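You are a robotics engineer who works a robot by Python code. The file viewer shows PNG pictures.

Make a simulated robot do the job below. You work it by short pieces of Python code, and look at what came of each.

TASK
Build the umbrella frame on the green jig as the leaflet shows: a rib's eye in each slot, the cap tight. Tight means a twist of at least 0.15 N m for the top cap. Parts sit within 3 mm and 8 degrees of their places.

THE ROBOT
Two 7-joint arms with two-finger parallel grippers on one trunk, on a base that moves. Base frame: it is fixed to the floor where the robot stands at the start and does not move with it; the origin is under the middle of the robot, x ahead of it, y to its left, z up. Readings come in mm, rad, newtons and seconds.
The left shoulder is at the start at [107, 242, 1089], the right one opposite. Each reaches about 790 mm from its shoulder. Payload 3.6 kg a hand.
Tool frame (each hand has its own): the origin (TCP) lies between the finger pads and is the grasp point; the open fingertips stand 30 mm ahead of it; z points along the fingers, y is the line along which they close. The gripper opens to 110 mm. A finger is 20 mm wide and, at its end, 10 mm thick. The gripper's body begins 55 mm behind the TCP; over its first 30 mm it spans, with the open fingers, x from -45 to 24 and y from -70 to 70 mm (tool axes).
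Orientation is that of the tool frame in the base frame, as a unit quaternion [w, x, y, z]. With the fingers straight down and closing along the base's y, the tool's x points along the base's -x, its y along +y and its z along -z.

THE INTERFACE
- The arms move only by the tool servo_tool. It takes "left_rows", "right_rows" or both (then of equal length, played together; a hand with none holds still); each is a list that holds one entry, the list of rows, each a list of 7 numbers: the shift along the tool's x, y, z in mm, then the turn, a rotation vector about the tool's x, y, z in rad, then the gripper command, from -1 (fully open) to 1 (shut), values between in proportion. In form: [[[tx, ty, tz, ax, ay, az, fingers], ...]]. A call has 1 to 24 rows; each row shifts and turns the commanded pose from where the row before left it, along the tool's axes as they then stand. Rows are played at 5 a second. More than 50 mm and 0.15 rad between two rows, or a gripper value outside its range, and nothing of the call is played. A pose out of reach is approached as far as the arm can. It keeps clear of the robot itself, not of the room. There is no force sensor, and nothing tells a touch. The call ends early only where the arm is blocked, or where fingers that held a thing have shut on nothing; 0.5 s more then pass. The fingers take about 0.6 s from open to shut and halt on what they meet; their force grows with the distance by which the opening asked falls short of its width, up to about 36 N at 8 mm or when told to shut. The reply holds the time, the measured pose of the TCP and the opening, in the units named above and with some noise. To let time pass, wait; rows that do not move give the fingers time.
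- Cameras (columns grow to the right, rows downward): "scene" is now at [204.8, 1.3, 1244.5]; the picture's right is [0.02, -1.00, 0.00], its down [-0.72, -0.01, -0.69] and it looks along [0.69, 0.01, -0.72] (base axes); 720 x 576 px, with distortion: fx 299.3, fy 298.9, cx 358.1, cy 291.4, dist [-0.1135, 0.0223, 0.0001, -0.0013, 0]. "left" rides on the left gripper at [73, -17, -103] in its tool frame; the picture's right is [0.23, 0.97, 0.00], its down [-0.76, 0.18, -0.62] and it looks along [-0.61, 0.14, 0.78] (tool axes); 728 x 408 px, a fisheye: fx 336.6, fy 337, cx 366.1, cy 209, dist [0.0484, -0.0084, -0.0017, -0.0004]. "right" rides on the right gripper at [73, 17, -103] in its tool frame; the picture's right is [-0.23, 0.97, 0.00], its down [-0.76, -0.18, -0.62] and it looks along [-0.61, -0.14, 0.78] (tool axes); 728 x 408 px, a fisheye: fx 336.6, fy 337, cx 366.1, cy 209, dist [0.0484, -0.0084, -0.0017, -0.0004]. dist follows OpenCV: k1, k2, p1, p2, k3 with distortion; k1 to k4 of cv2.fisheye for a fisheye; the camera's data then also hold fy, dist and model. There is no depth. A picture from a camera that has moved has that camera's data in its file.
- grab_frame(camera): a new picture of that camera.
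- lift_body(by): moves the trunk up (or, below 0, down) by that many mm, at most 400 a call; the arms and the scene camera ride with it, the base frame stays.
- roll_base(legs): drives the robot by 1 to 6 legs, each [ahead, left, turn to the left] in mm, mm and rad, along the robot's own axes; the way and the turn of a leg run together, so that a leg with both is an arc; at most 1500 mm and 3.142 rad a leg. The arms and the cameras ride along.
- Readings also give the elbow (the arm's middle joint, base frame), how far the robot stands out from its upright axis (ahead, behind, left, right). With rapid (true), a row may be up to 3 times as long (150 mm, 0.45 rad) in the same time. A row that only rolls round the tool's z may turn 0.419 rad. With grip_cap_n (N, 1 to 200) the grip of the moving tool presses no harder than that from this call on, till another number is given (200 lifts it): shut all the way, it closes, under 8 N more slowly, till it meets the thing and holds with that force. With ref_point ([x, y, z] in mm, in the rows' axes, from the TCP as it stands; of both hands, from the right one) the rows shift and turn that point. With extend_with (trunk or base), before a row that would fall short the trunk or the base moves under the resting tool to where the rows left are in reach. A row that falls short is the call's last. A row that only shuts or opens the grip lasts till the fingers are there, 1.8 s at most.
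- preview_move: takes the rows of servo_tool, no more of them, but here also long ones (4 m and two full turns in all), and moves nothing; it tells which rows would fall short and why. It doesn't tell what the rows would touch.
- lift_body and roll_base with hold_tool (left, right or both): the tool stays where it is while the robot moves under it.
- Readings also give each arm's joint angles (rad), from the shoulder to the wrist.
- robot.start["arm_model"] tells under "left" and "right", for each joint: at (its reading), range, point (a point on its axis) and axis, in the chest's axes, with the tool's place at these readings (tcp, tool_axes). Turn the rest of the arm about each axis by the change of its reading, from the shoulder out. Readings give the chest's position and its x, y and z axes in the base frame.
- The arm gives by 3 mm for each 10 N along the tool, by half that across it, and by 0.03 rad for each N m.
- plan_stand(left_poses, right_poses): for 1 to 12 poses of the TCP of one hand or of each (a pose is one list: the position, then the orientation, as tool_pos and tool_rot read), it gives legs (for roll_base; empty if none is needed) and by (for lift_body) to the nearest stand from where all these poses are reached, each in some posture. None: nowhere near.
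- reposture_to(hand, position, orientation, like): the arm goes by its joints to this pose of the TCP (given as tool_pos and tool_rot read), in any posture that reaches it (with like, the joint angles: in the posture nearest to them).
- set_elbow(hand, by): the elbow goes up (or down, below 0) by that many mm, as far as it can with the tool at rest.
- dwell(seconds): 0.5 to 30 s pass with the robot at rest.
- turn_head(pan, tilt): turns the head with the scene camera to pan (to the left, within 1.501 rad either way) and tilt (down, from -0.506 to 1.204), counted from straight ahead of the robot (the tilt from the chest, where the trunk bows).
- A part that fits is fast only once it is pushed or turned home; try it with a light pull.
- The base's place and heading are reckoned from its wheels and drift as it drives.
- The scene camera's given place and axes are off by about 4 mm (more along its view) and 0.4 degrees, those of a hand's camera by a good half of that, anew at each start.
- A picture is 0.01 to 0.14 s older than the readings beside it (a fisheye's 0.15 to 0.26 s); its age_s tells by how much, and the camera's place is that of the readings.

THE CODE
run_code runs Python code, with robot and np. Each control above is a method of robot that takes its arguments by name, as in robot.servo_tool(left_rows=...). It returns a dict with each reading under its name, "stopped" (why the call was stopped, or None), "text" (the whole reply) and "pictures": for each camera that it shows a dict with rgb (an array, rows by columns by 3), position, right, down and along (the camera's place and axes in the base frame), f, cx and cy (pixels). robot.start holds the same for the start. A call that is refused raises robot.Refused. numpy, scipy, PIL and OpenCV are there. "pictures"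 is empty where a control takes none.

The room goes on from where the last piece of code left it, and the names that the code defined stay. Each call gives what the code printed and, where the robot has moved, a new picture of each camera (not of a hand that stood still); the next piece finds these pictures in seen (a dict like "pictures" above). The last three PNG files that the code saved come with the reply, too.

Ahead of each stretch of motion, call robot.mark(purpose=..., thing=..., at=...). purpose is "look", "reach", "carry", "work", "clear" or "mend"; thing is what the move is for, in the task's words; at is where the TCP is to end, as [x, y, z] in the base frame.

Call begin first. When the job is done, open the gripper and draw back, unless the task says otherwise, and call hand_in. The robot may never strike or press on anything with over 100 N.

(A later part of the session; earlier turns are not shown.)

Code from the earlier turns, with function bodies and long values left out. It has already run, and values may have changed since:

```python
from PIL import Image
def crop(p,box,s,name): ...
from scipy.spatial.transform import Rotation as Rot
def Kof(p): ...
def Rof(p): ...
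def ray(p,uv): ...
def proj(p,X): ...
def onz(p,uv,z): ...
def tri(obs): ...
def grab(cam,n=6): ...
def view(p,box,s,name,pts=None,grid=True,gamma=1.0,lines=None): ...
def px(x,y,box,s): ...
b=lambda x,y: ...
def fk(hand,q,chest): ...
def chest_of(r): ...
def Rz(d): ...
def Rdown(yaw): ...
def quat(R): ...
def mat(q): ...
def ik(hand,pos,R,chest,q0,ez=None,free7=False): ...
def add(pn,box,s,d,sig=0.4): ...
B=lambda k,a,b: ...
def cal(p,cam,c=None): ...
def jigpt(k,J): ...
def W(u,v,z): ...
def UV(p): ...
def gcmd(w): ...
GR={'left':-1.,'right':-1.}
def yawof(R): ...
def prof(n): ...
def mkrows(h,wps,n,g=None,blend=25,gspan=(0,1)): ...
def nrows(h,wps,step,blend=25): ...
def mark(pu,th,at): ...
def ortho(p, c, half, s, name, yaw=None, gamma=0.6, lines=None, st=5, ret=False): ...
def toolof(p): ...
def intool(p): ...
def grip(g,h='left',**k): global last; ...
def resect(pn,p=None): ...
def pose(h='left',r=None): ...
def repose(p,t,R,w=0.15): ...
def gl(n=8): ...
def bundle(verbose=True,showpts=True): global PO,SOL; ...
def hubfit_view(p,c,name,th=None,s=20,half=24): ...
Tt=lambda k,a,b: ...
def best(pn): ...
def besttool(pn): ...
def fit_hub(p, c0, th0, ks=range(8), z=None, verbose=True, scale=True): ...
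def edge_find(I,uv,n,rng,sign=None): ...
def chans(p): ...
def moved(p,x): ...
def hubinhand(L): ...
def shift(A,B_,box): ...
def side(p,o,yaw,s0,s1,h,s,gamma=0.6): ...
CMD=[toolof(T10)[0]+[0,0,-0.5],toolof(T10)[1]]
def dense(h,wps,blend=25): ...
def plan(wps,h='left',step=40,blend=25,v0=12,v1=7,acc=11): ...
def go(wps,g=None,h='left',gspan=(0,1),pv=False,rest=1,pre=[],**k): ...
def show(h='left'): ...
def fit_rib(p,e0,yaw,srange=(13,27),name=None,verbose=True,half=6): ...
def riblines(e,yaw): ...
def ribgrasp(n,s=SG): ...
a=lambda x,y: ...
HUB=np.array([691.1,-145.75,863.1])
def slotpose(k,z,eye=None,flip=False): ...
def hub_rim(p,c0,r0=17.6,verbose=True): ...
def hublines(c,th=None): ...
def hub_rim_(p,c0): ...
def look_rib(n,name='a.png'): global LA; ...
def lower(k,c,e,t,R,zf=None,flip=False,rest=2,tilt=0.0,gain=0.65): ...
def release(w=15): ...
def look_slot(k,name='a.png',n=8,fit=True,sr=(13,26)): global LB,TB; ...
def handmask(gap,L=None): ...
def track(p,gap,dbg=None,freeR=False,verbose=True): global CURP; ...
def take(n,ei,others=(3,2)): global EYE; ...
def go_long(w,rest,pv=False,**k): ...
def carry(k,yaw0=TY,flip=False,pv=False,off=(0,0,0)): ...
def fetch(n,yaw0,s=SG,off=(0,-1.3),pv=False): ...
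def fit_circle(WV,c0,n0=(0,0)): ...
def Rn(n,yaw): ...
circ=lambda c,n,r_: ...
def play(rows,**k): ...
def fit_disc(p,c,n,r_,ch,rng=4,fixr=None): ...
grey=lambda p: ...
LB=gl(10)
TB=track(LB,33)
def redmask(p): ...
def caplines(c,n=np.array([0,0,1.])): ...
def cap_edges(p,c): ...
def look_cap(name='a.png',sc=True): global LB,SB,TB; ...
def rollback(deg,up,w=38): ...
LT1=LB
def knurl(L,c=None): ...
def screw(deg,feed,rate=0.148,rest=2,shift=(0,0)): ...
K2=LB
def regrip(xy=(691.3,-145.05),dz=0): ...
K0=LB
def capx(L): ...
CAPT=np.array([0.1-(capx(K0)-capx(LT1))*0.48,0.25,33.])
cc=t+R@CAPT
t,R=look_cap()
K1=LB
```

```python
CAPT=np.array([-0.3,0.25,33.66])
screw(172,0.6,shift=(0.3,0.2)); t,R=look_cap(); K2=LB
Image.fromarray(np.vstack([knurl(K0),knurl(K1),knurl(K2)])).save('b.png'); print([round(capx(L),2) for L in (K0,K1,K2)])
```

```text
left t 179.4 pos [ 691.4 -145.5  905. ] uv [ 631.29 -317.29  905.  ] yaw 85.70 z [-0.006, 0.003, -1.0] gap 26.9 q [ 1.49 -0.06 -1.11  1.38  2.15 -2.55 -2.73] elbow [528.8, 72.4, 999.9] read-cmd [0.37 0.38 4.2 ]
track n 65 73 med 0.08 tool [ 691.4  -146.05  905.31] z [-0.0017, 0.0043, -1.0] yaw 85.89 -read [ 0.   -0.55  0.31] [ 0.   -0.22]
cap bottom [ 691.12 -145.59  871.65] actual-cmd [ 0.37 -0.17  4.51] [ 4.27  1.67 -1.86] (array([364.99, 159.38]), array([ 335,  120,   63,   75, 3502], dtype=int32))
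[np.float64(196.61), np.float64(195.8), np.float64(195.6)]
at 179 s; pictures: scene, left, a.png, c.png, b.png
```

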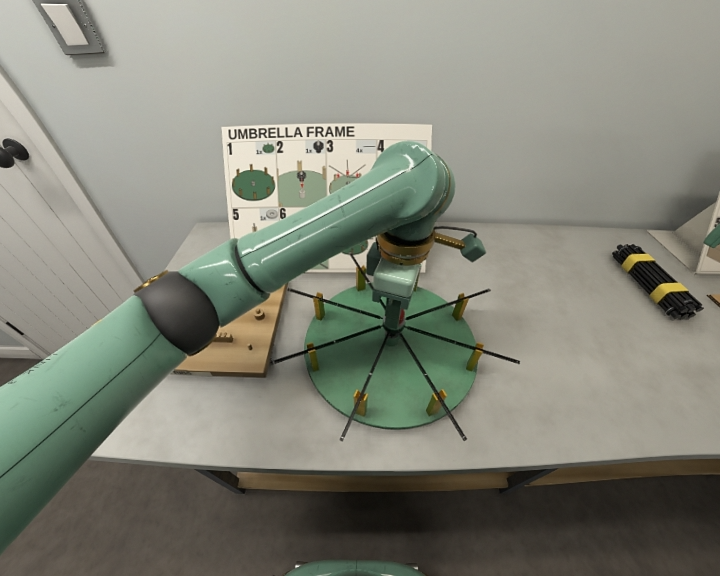

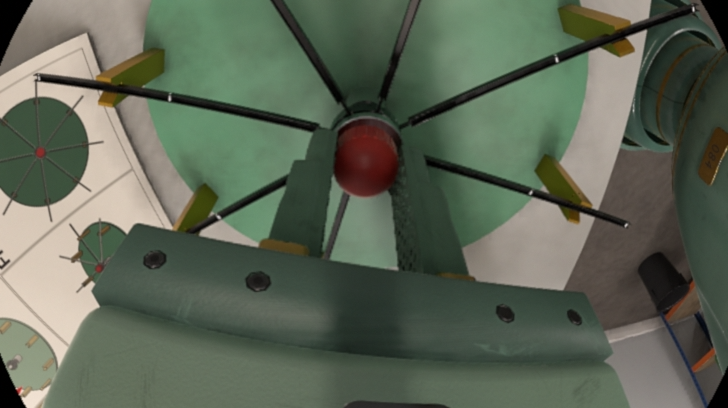

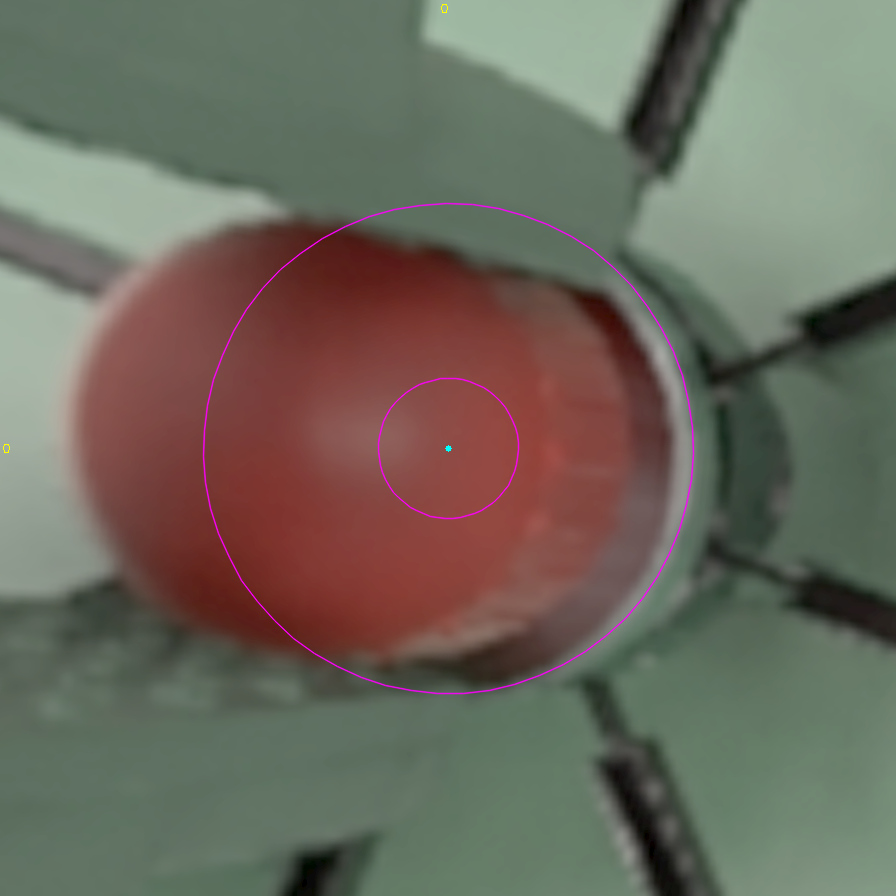

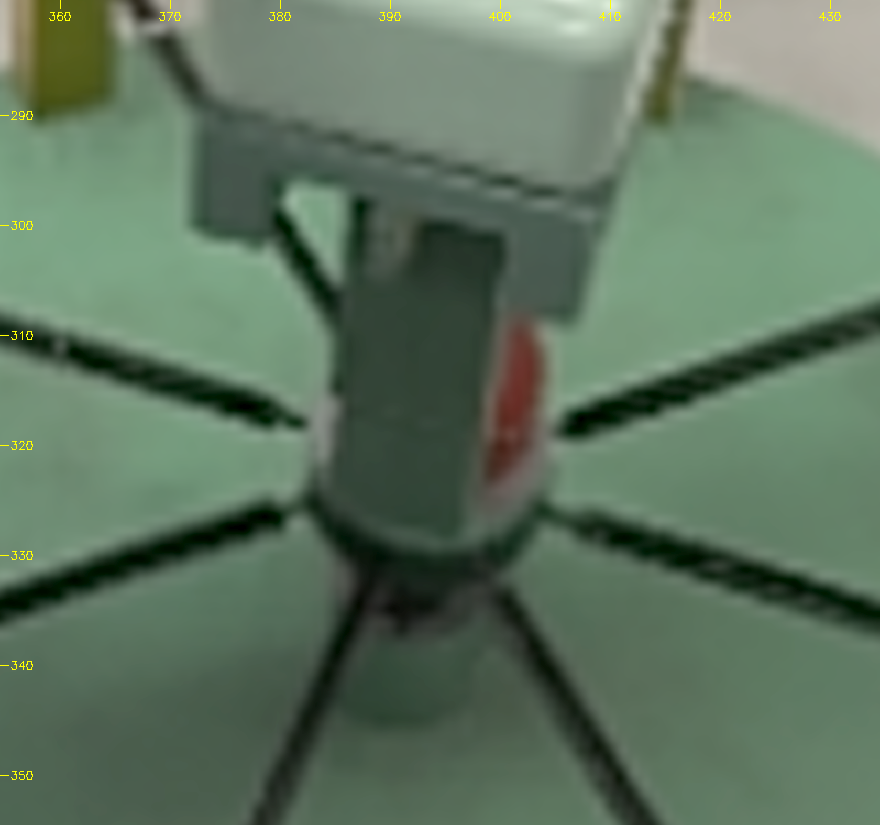

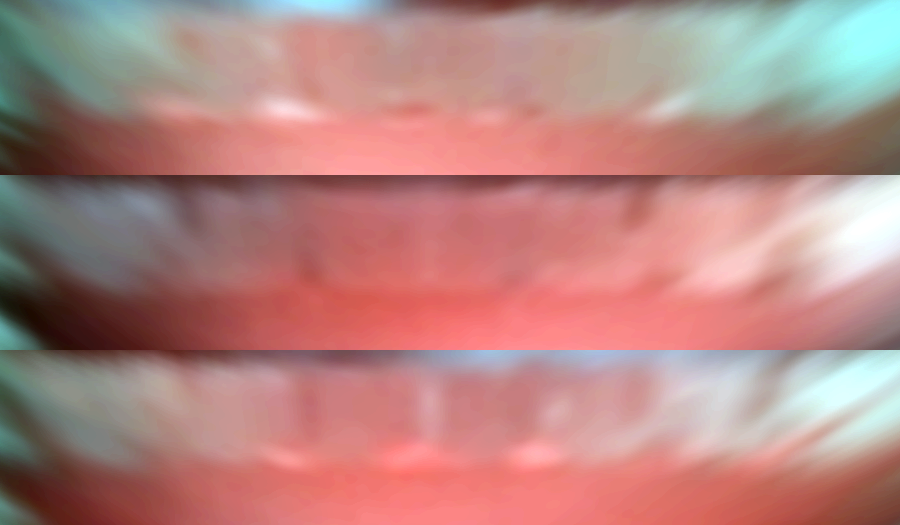

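```python
t,R=look_cap()
view(LB,(0,0,728,408),2,'b.png')
print(t, yawof(R)); show()
```

```text
track n 65 73 med 0.08 tool [ 691.4  -146.05  905.3 ] z [-0.0017, 0.0042, -1.0] yaw 85.89 -read [ 0.   -0.55  0.3 ] [ 0.   -0.22]
cap bottom [ 691.12 -145.59  871.64] actual-cmd [ 0.37 -0.17  4.5 ] [ 4.23  1.67 -1.86] (array([364.95, 159.38]), array([ 335,  121,   63,   74, 3504], dtype=int32))
[ 691.4  -146.05  905.3 ] 85.89361426486491
left t 179.4 pos [ 691.4 -145.5  905. ] uv [ 631.29 -317.29  905.  ] yaw 85.70 z [-0.006, 0.003, -1.0] gap 26.9 q [ 1.49 -0.06 -1.11  1.38  2.15 -2.55 -2.73] elbow [528.8, 72.4, 999.9] read-cmd [0.37 0.38 4.2 ]
at 179 s; pictures: a.png, c.png, b.png
```

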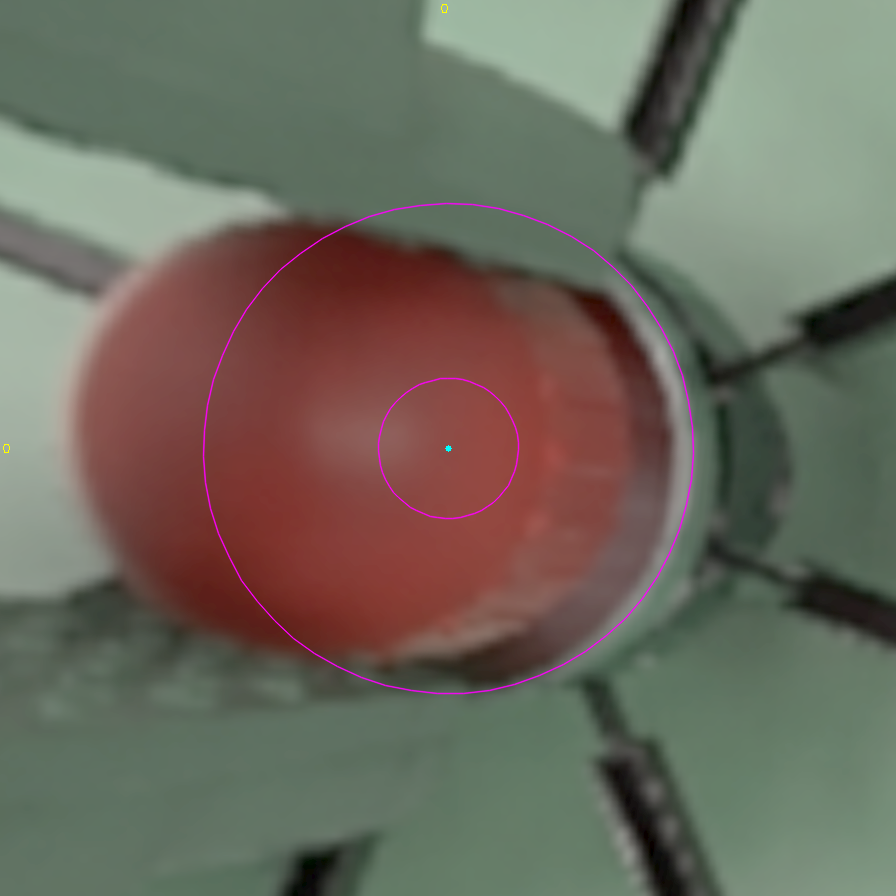

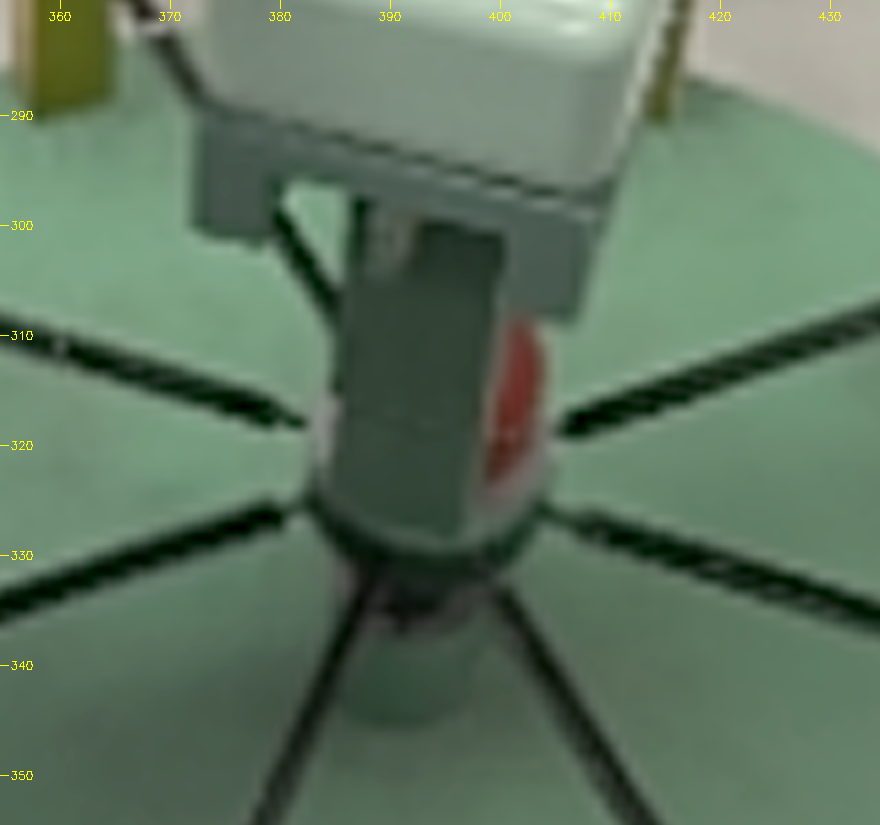

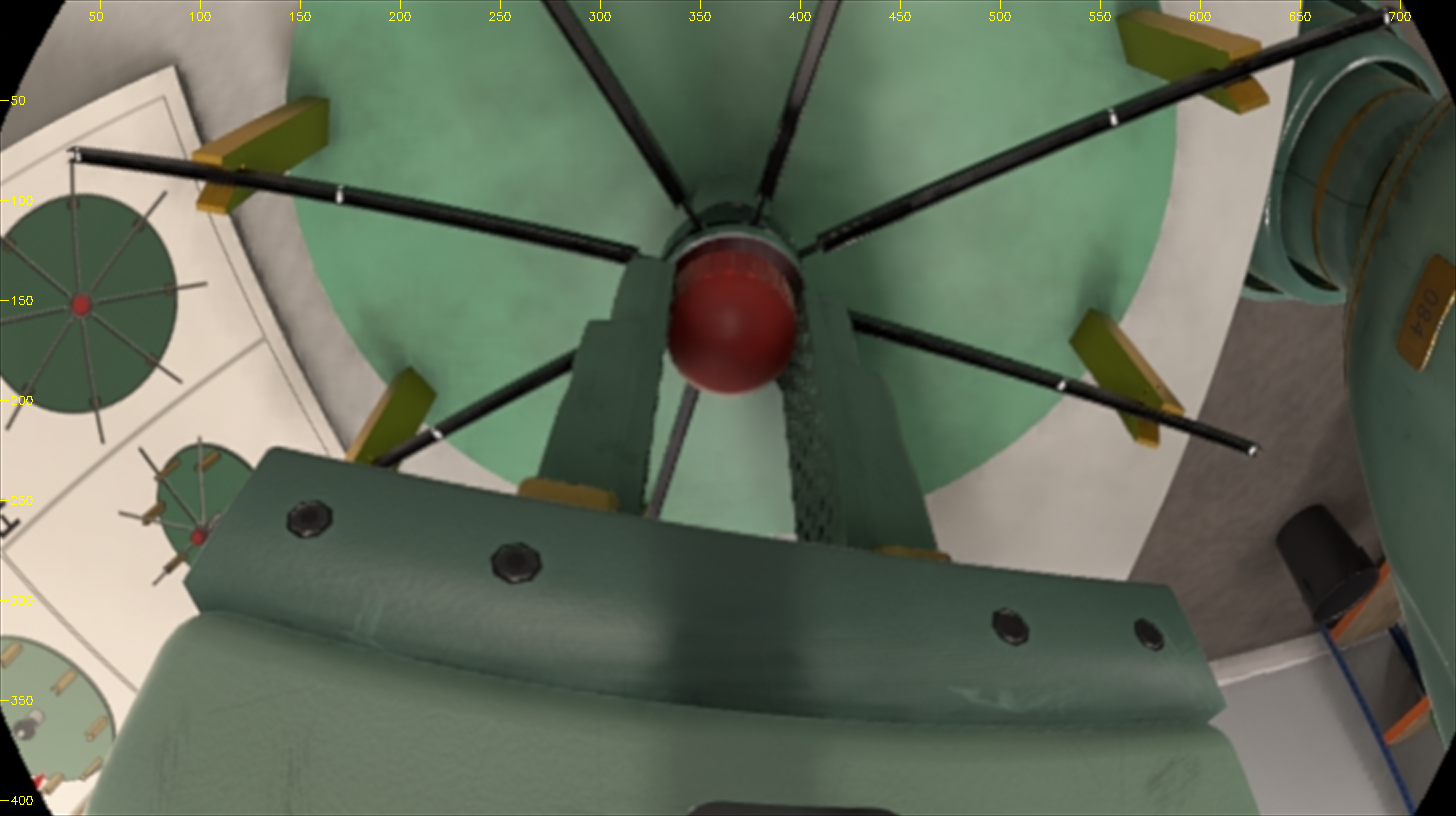

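```python
mark('work','screw the top cap tight',[691.1,-145.5,903])
KE=LB
rollback(344,1)
LO=gl(10); TO=track(LO,38); print(toolof(TO)[0]-CMD[0])
view(LO,(290,80,450,220),6,'b.png',gamma=0.7)
```

```text
left t 183.6 pos [ 693.  -144.5  906.2] uv [ 633.1  -316.73  906.2 ] yaw 70.21 z [0.001, 0.006, -1.0] gap 37.7 q [ 2.26 -0.11 -2.14  1.38  2.55 -1.32  2.56] elbow [519.5, 58.1, 1204.6] read-cmd [1.97 1.38 4.4 ]
track n 76 49 med 0.10 tool [ 691.75 -146.52  906.47] z [0.0028, 0.0064, -1.0] yaw 70.18 -read [-1.25 -2.02  0.27] [ 0.   -0.34]
[ 0.72 -0.63  4.67]
at 184 s; pictures: scene, left, b.png
```

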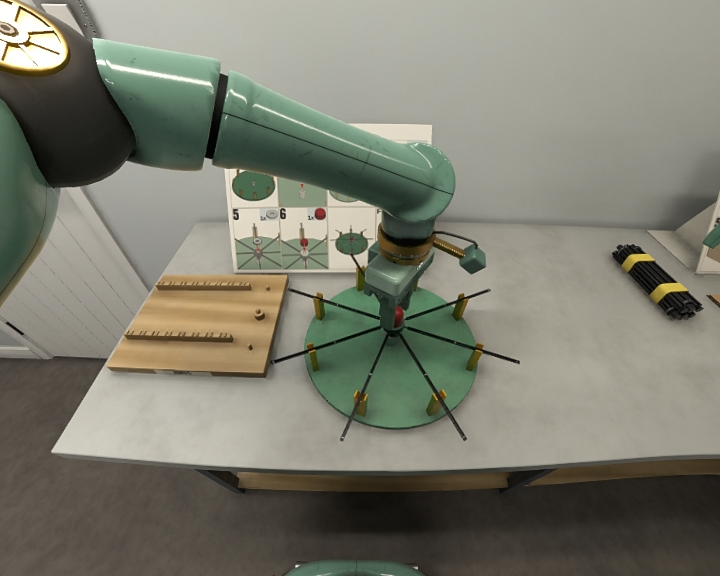

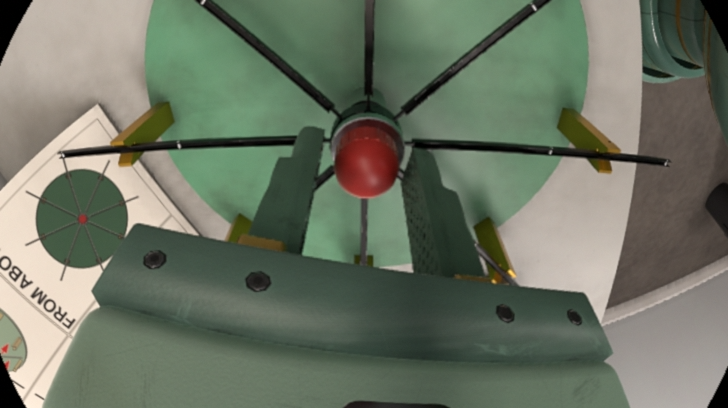

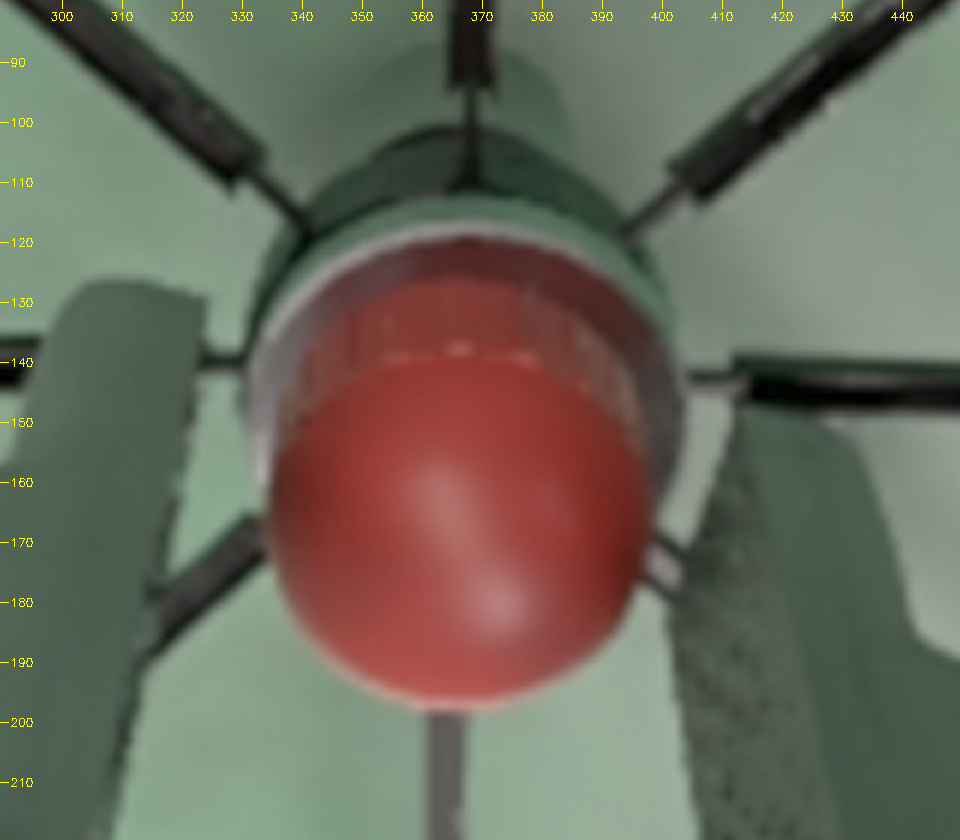

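```python
c_=cal(TO,'left')
up=np.array([0,0,1.])
from PIL import Image, ImageDraw
def overlay(L,c_,box,s,curves,name,gamma=0.7):
    x0,y0,x1,y1=box
    im=L['rgb'][y0:y1,x0:x1].astype(np.float32)
    im=(255*(im/255)**gamma).clip(0,255).astype(np.uint8)
    im=Image.fromarray(im).resize(((x1-x0)*s,(y1-y0)*s),Image.BICUBIC); d=ImageDraw.Draw(im)
    for P,col in curves:
        uv=(proj(c_,P)-[x0,y0]+0.5)*s
        for u in uv[::1]: d.ellipse([u[0]-1,u[1]-1,u[0]+1,u[1]+1],fill=col)
    im.save(name)
cv=[(circ(np.r_[HUB[:2],869.1],up,17.5),'magenta'),(circ(np.r_[HUB[:2],869.1],up,14),'cyan'),(circ(np.r_[HUB[:2],871.1],up,14),'yellow'),(circ(np.r_[HUB[:2],873.1],up,14),'white')]
overlay(LO,c_,(320,95,420,205),9,cv,'a.png')
print(HUB, capx(LO), toolof(TO))
```

```text
[ 691.15 -146.    863.1 ] 197.02557617239654 (array([ 691.75, -146.52,  906.47]), array([[-0.34, -0.94,  0.  ],
       [-0.94,  0.34,  0.01],
       [-0.01, -0.  , -1.  ]]))
at 184 s; pictures: a.png
```

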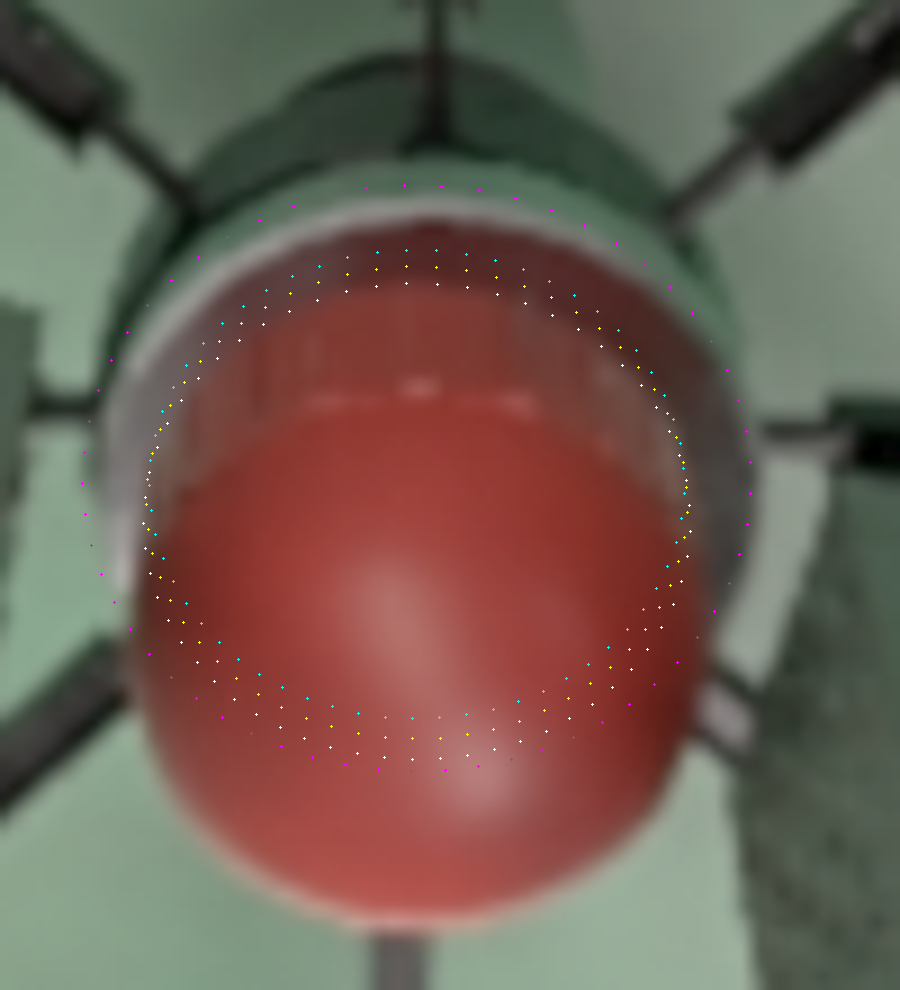

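```python
TK0=track(K0,27); ck=cal(TK0,'left')
cv=[(circ(np.r_[HUB[:2],869.1],up,17.5),'magenta'),(circ(np.r_[HUB[:2],863.1],up,17.5),'orange'),(circ(np.r_[HUB[:2],869.1],up,14),'cyan'),(circ(np.r_[HUB[:2],871.1],up,14),'yellow'),(circ(np.r_[HUB[:2],873.1],up,14),'white')]
overlay(K0,ck,(320,85,420,205),8,cv,'a.png')
overlay(LO,c_,(320,85,420,205),8,cv,'b.png')
TKE=track(KE,27)
overlay(KE,cal(TKE,'left'),(320,85,420,205),8,cv,'c.png')
```

```text
track n 77 52 med 0.09 tool [ 692.22 -144.76  905.86] z [0.0001, 0.001, -1.0] yaw 69.91 -read [-1.18  0.04 -0.24] [ 0.  -0.3]
track n 65 73 med 0.08 tool [ 691.4  -146.05  905.3 ] z [-0.0017, 0.0042, -1.0] yaw 85.89 -read [ 0.   -0.55  0.3 ] [ 0.   -0.22]
at 184 s; pictures: a.png, b.png, c.png
```

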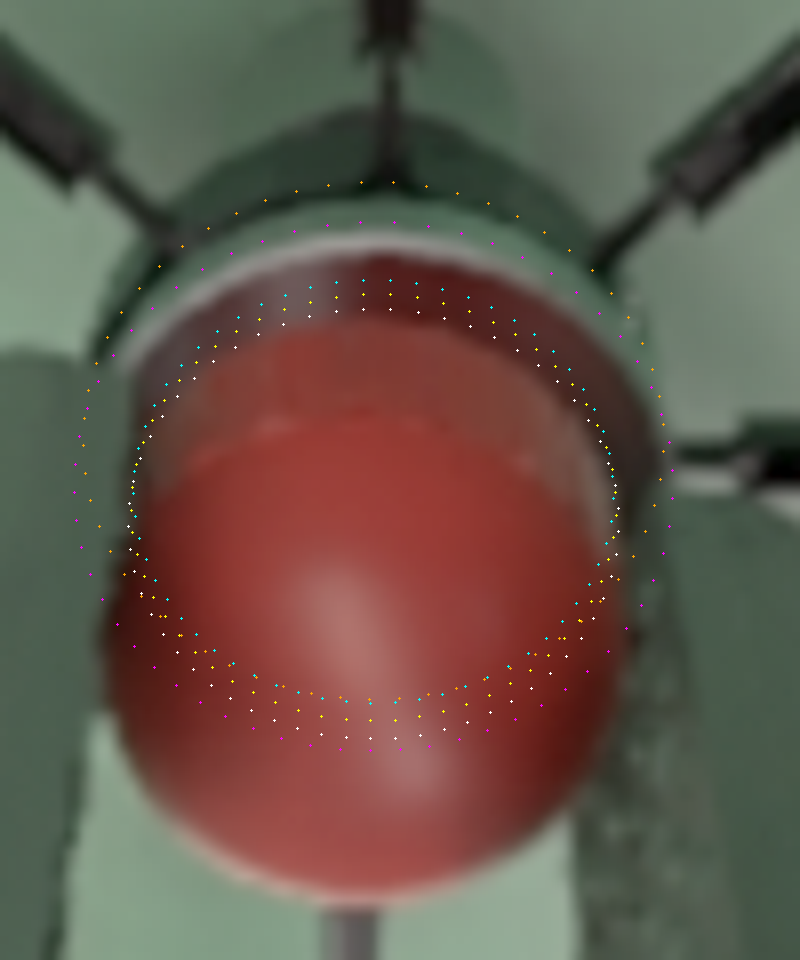

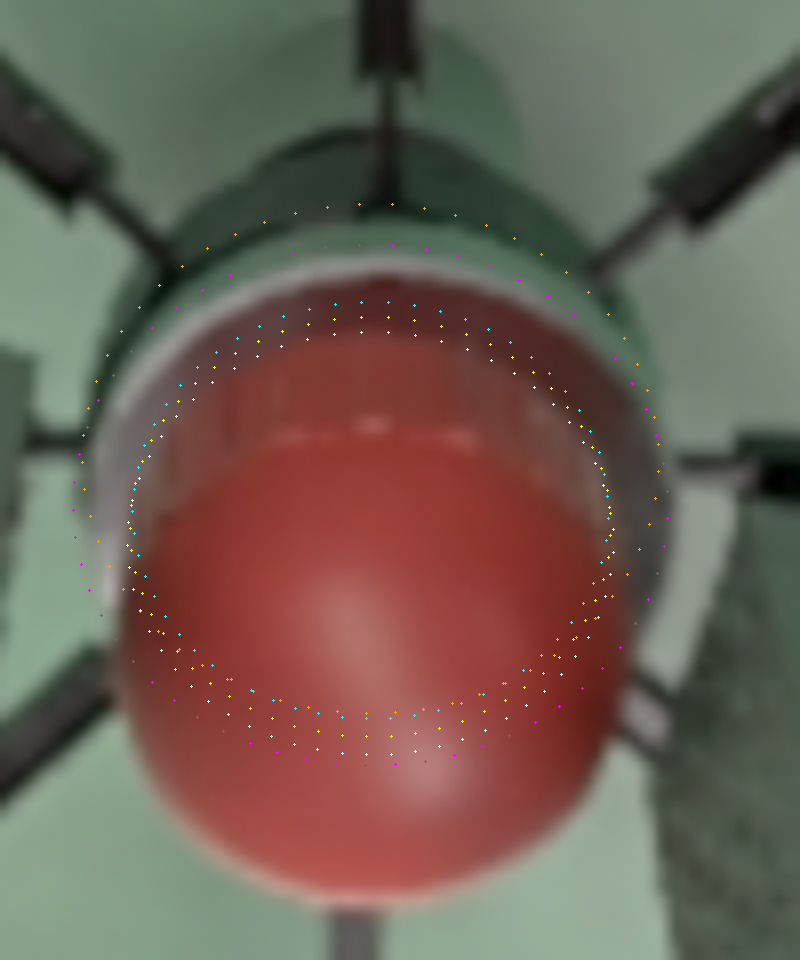

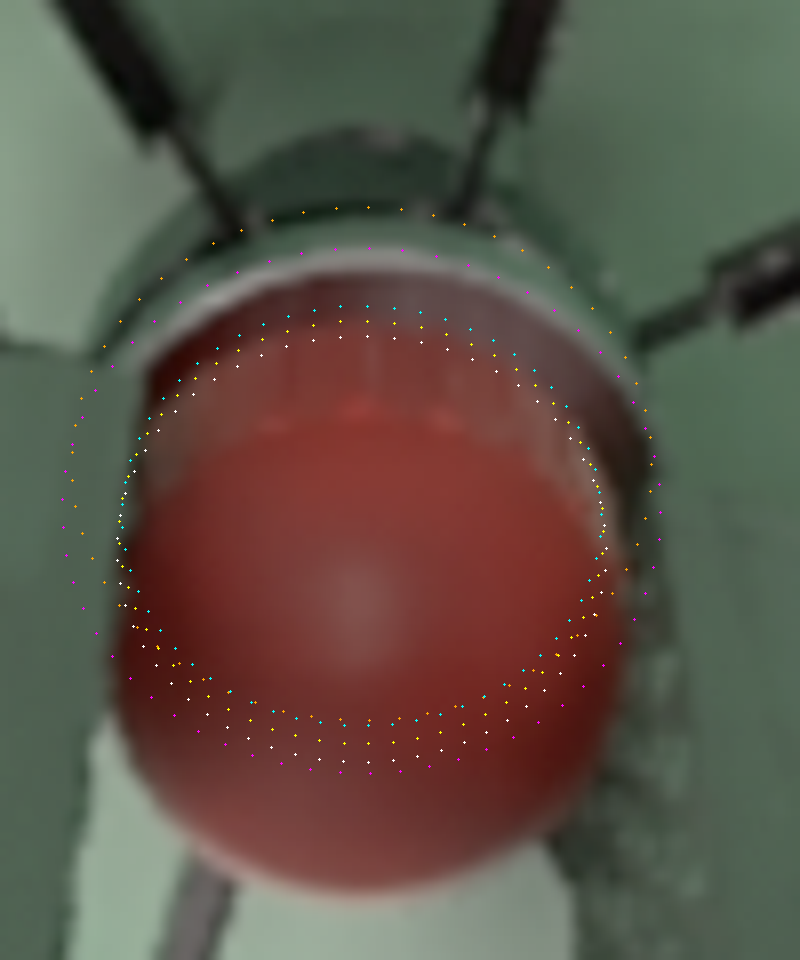

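```python
regrip(xy=(691.2,-145.05),dz=-2.0)
t,R=look_cap(name=None,sc=False); K0=LB; print(capx(K0))
screw(171,0.6,shift=(-0.15,-0.6))
t,R=look_cap(name=None,sc=True); K1=LB; print(capx(K1))
overlay(K1,cal(TB,'left'),(320,85,420,205),8,cv,'a.png')
Image.fromarray(np.vstack([knurl(K0),knurl(K1)])).save('b.png')
```

```text
left t 184.6 pos [ 691.5 -143.7  903.9] uv [ 631.85 -315.57  903.9 ] yaw 70.21 z [-0.001, 0.002, -1.0] gap 27.2 q [ 2.26 -0.1  -2.14  1.39  2.55 -1.32  2.56] elbow [519.8, 59.9, 1206.2] read-cmd [0.3  1.35 4.1 ]
track n 77 49 med 0.11 tool [ 691.75 -145.33  904.3 ] z [-0.0004, 0.0055, -1.0] yaw 70.06 -read [ 0.25 -1.63  0.4 ] [ 0.   -0.29]
cap bottom [ 691.61 -144.77  870.64] actual-cmd [ 0.55 -0.28  4.5 ] [5.46 0.44 1.05] (array([365.64, 158.69]), array([ 334,  119,   64,   78, 3651], dtype=int32))
197.0416763164103
left t 189.2 pos [ 690.8 -144.8  903. ] uv [ 630.89 -316.46  903.  ] yaw -100.87 z [-0.006, 0.001, -1.0] gap 26.8 q [ 1.81  0.02 -1.55  1.38  2.2  -1.94 -0.02] elbow [538.2, 99.6, 1089.8] read-cmd [0.07 0.14 3.8 ]
track n 70 59 med 0.09 tool [ 691.   -146.33  904.12] z [-0.0049, -0.0009, -1.0] yaw -100.93 -read [ 0.2  -1.53  1.12] [ 0.   -0.23]
cap bottom [ 691.02 -146.7   870.46] actual-cmd [ 0.27 -1.39  4.92] [-0.94  4.9   1.19] (array([365.84, 157.54]), array([ 334,  120,   63,   76, 3735], dtype=int32))
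196.19134683907032
at 189 s; pictures: scene, left, c.png, a.png, b.png
```

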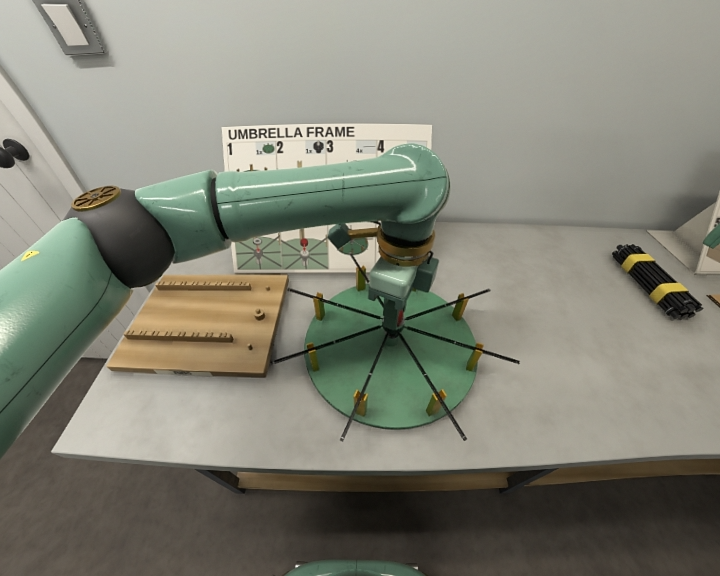

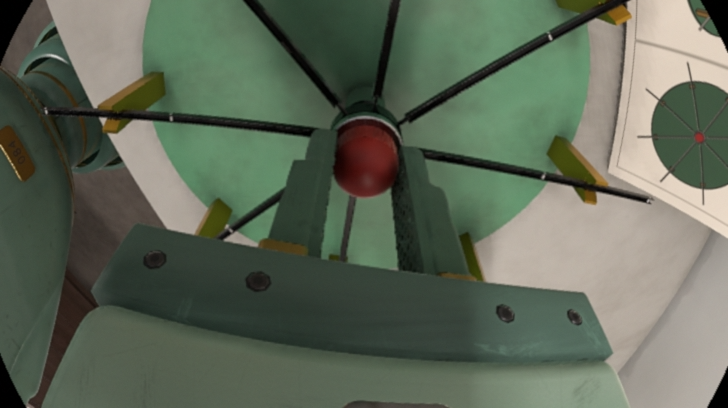

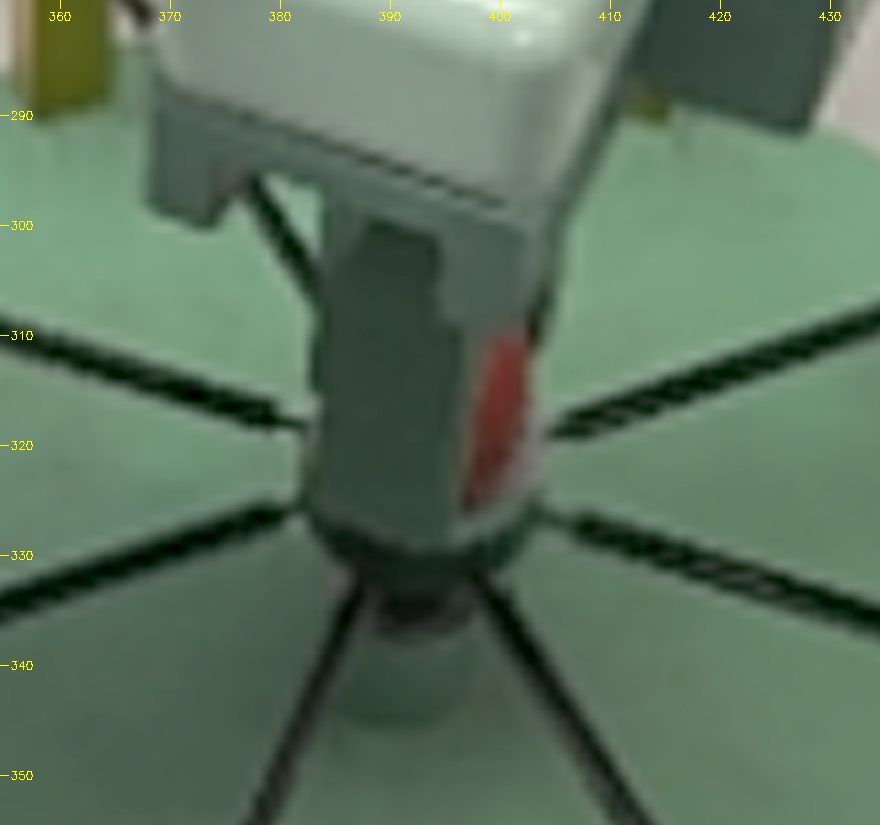

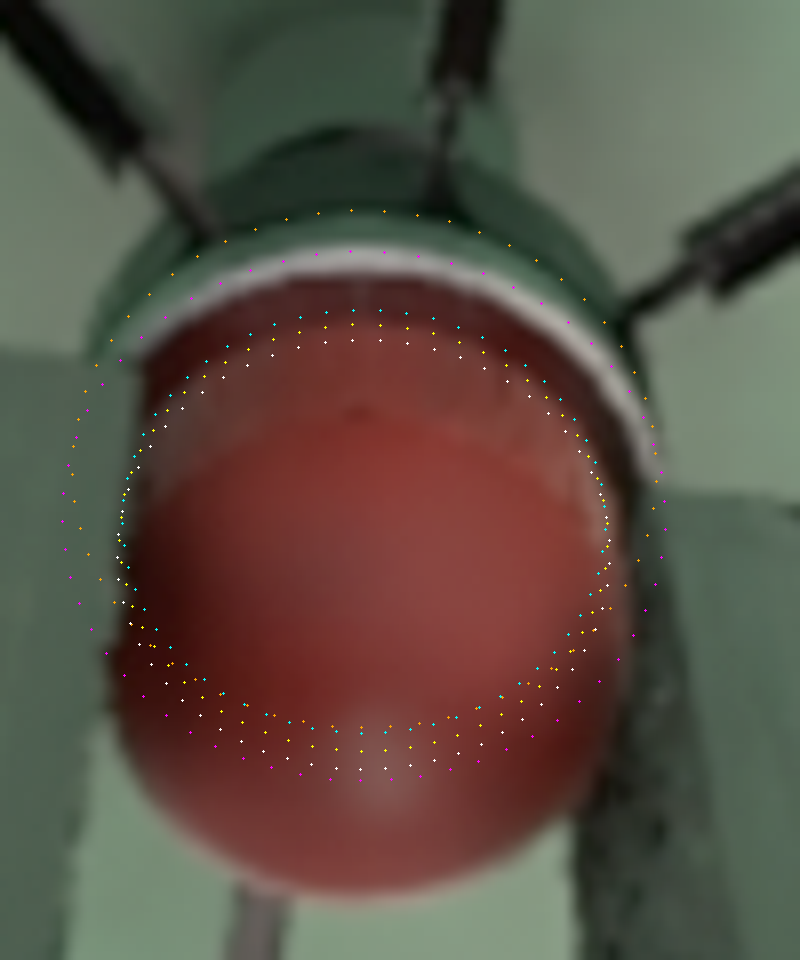

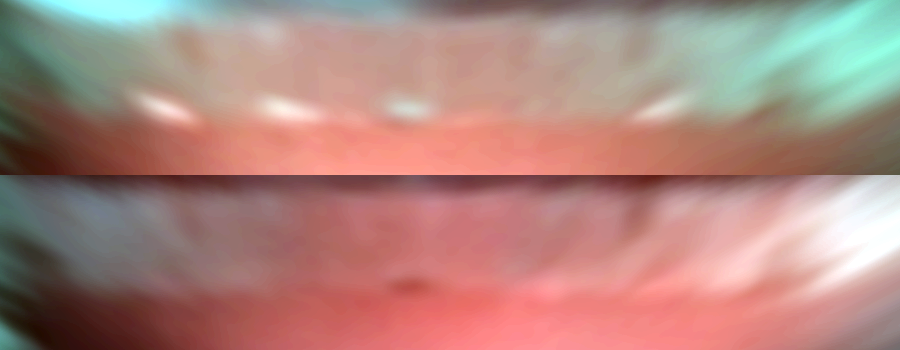

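```python
screw(99,0.35)
t,R=look_cap(name=None,sc=True); K2=LB; print(capx(K2))
overlay(K2,cal(TB,'left'),(320,85,420,205),8,cv,'a.png')
Image.fromarray(np.vstack([knurl(K0),knurl(K1),knurl(K2)])).save('b.png')
```

```text
left t 192.1 pos [ 691.8 -145.   904.5] uv [ 631.81 -316.91  904.5 ] yaw 159.61 z [-0.004, 0.001, -1.0] gap 26.8 q [ 1.6  -0.01 -1.28  1.39  2.14 -2.29 -1.58] elbow [533.3, 91.5, 1033.8] read-cmd [0.51 0.15 5.65]
track n 74 55 med 0.11 tool [ 690.67 -145.66  904.16] z [-0.0057, 0.0016, -1.0] yaw 159.66 -read [-1.13 -0.66 -0.34] [ 0.   -0.34]
cap bottom [ 690.11 -145.73  870.5 ] actual-cmd [-0.61 -0.51  5.31] [ 1.59  5.69 -5.94] (array([365.87, 160.39]), array([ 335,  126,   63,   69, 3356], dtype=int32))
195.59983187913895
at 192 s; pictures: scene, left, c.png, a.png, b.png
```

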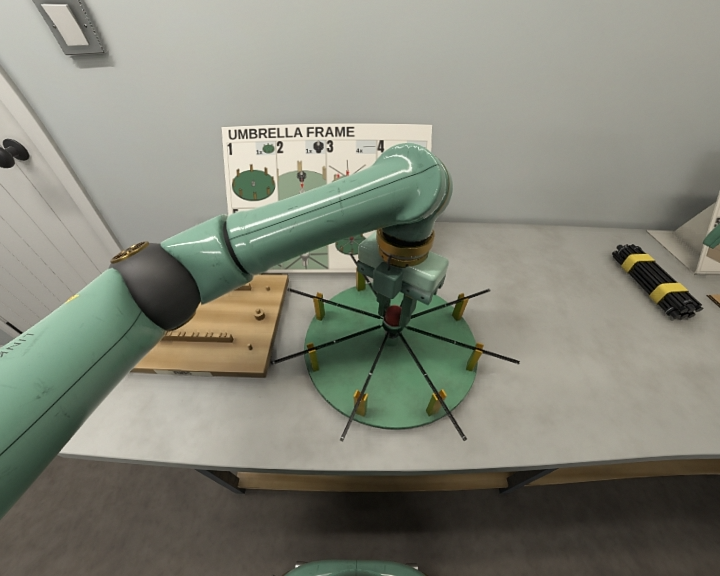

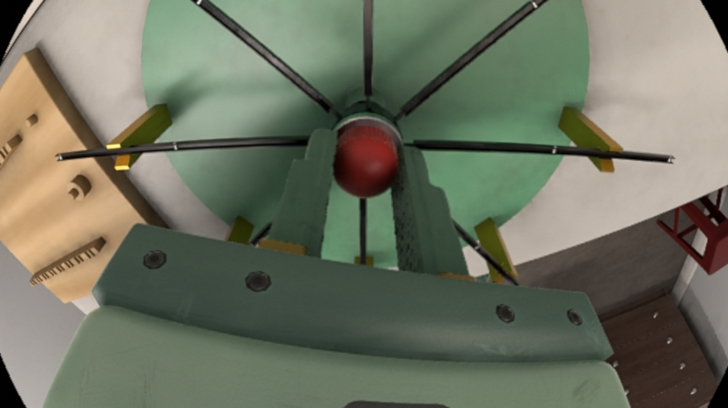

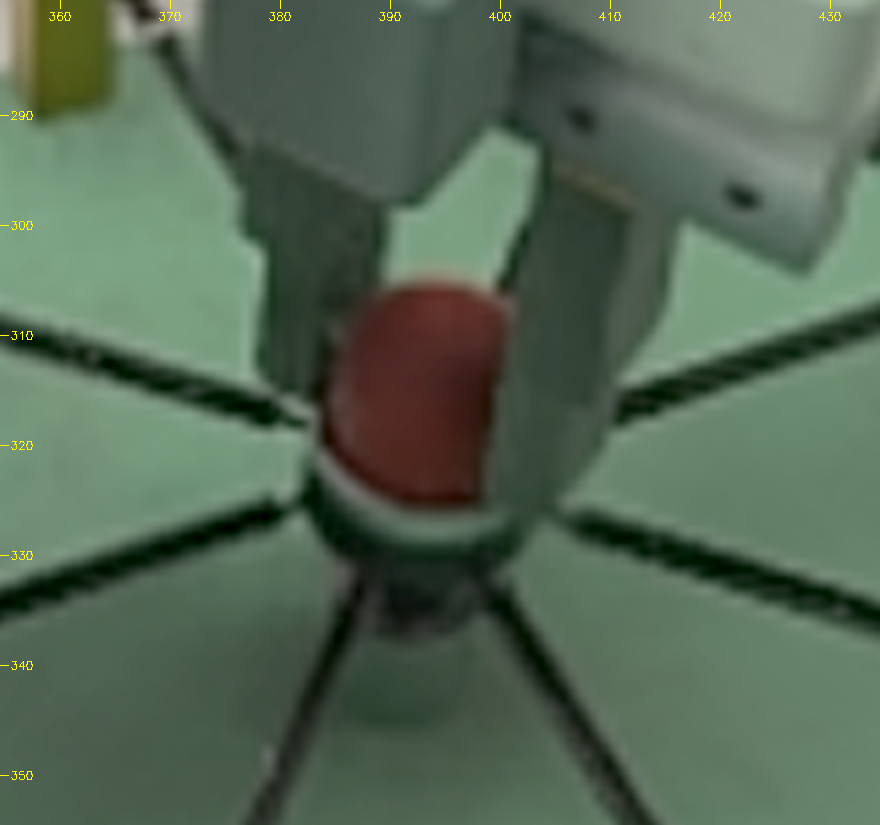

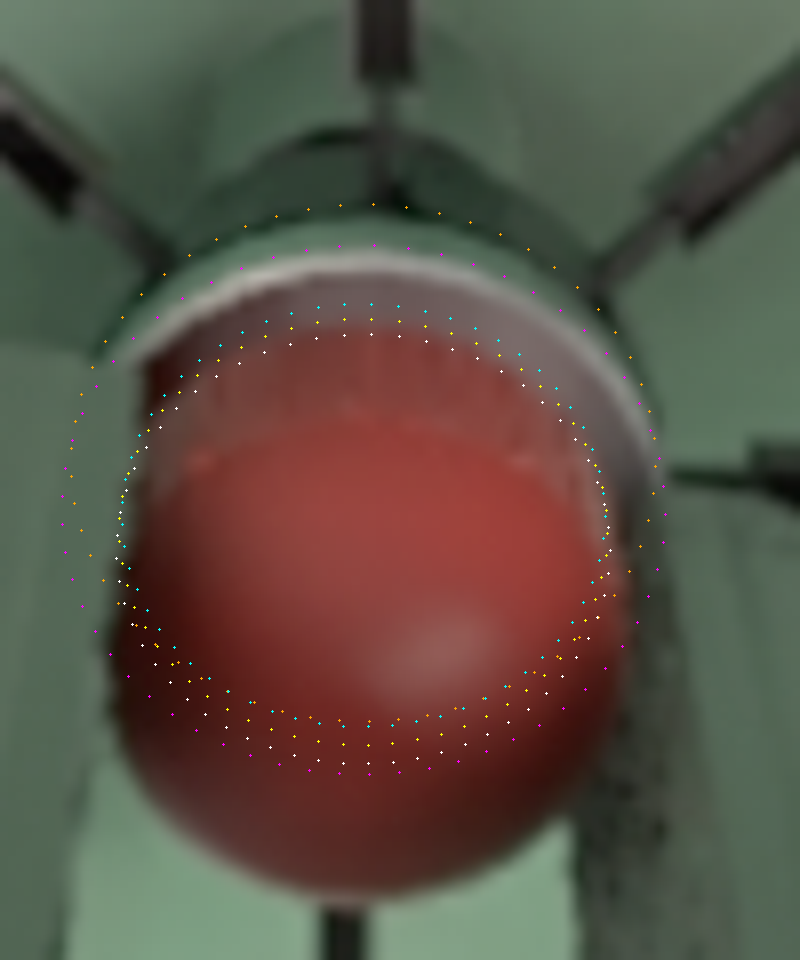

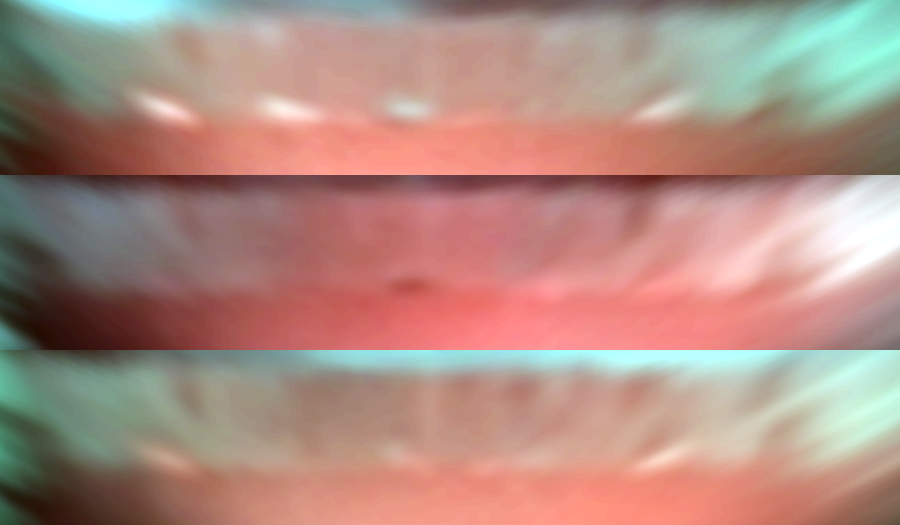

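```python
print(robot.start['arm_model']['left']['joints'][6] if 'joints' in robot.start['arm_model']['left'] else robot.start['arm_model']['left'].keys())
screw(78,0.2)
t,R=look_cap(name=None,sc=True); K3=LB; print(capx(K3))
overlay(K3,cal(TB,'left'),(320,85,420,205),8,cv,'a.png')
Image.fromarray(np.vstack([knurl(K0),knurl(K1),knurl(K2),knurl(K3),knurl(KE)])).save('b.png')
```

```text
dict_keys(['at', 'range', 'point', 'axis', 'slides', 'tcp', 'tool_axes'])
left t 194.7 pos [ 692.3 -145.3  904.5] uv [ 632.22 -317.32  904.5 ] yaw 82.14 z [-0.004, 0.007, -1.0] gap 26.8 q [ 1.46 -0.07 -1.08  1.38  2.16 -2.61 -2.77] elbow [528.3, 72.0, 995.1] read-cmd [1.18 0.31 5.85]
track n 68 55 med 0.08 tool [ 691.3  -145.6   904.23] z [-0.0059, 0.0072, -1.0] yaw 82.06 -read [-1.   -0.3  -0.27] [-0.   -0.19]
cap bottom [ 690.9  -145.02  870.58] actual-cmd [0.18 0.02 5.58] [7.15 5.92 1.05] (array([365.44, 159.36]), array([ 334,  120,   64,   76, 3564], dtype=int32))
196.09507581591606
at 195 s; pictures: scene, left, c.png, a.png, b.png
```

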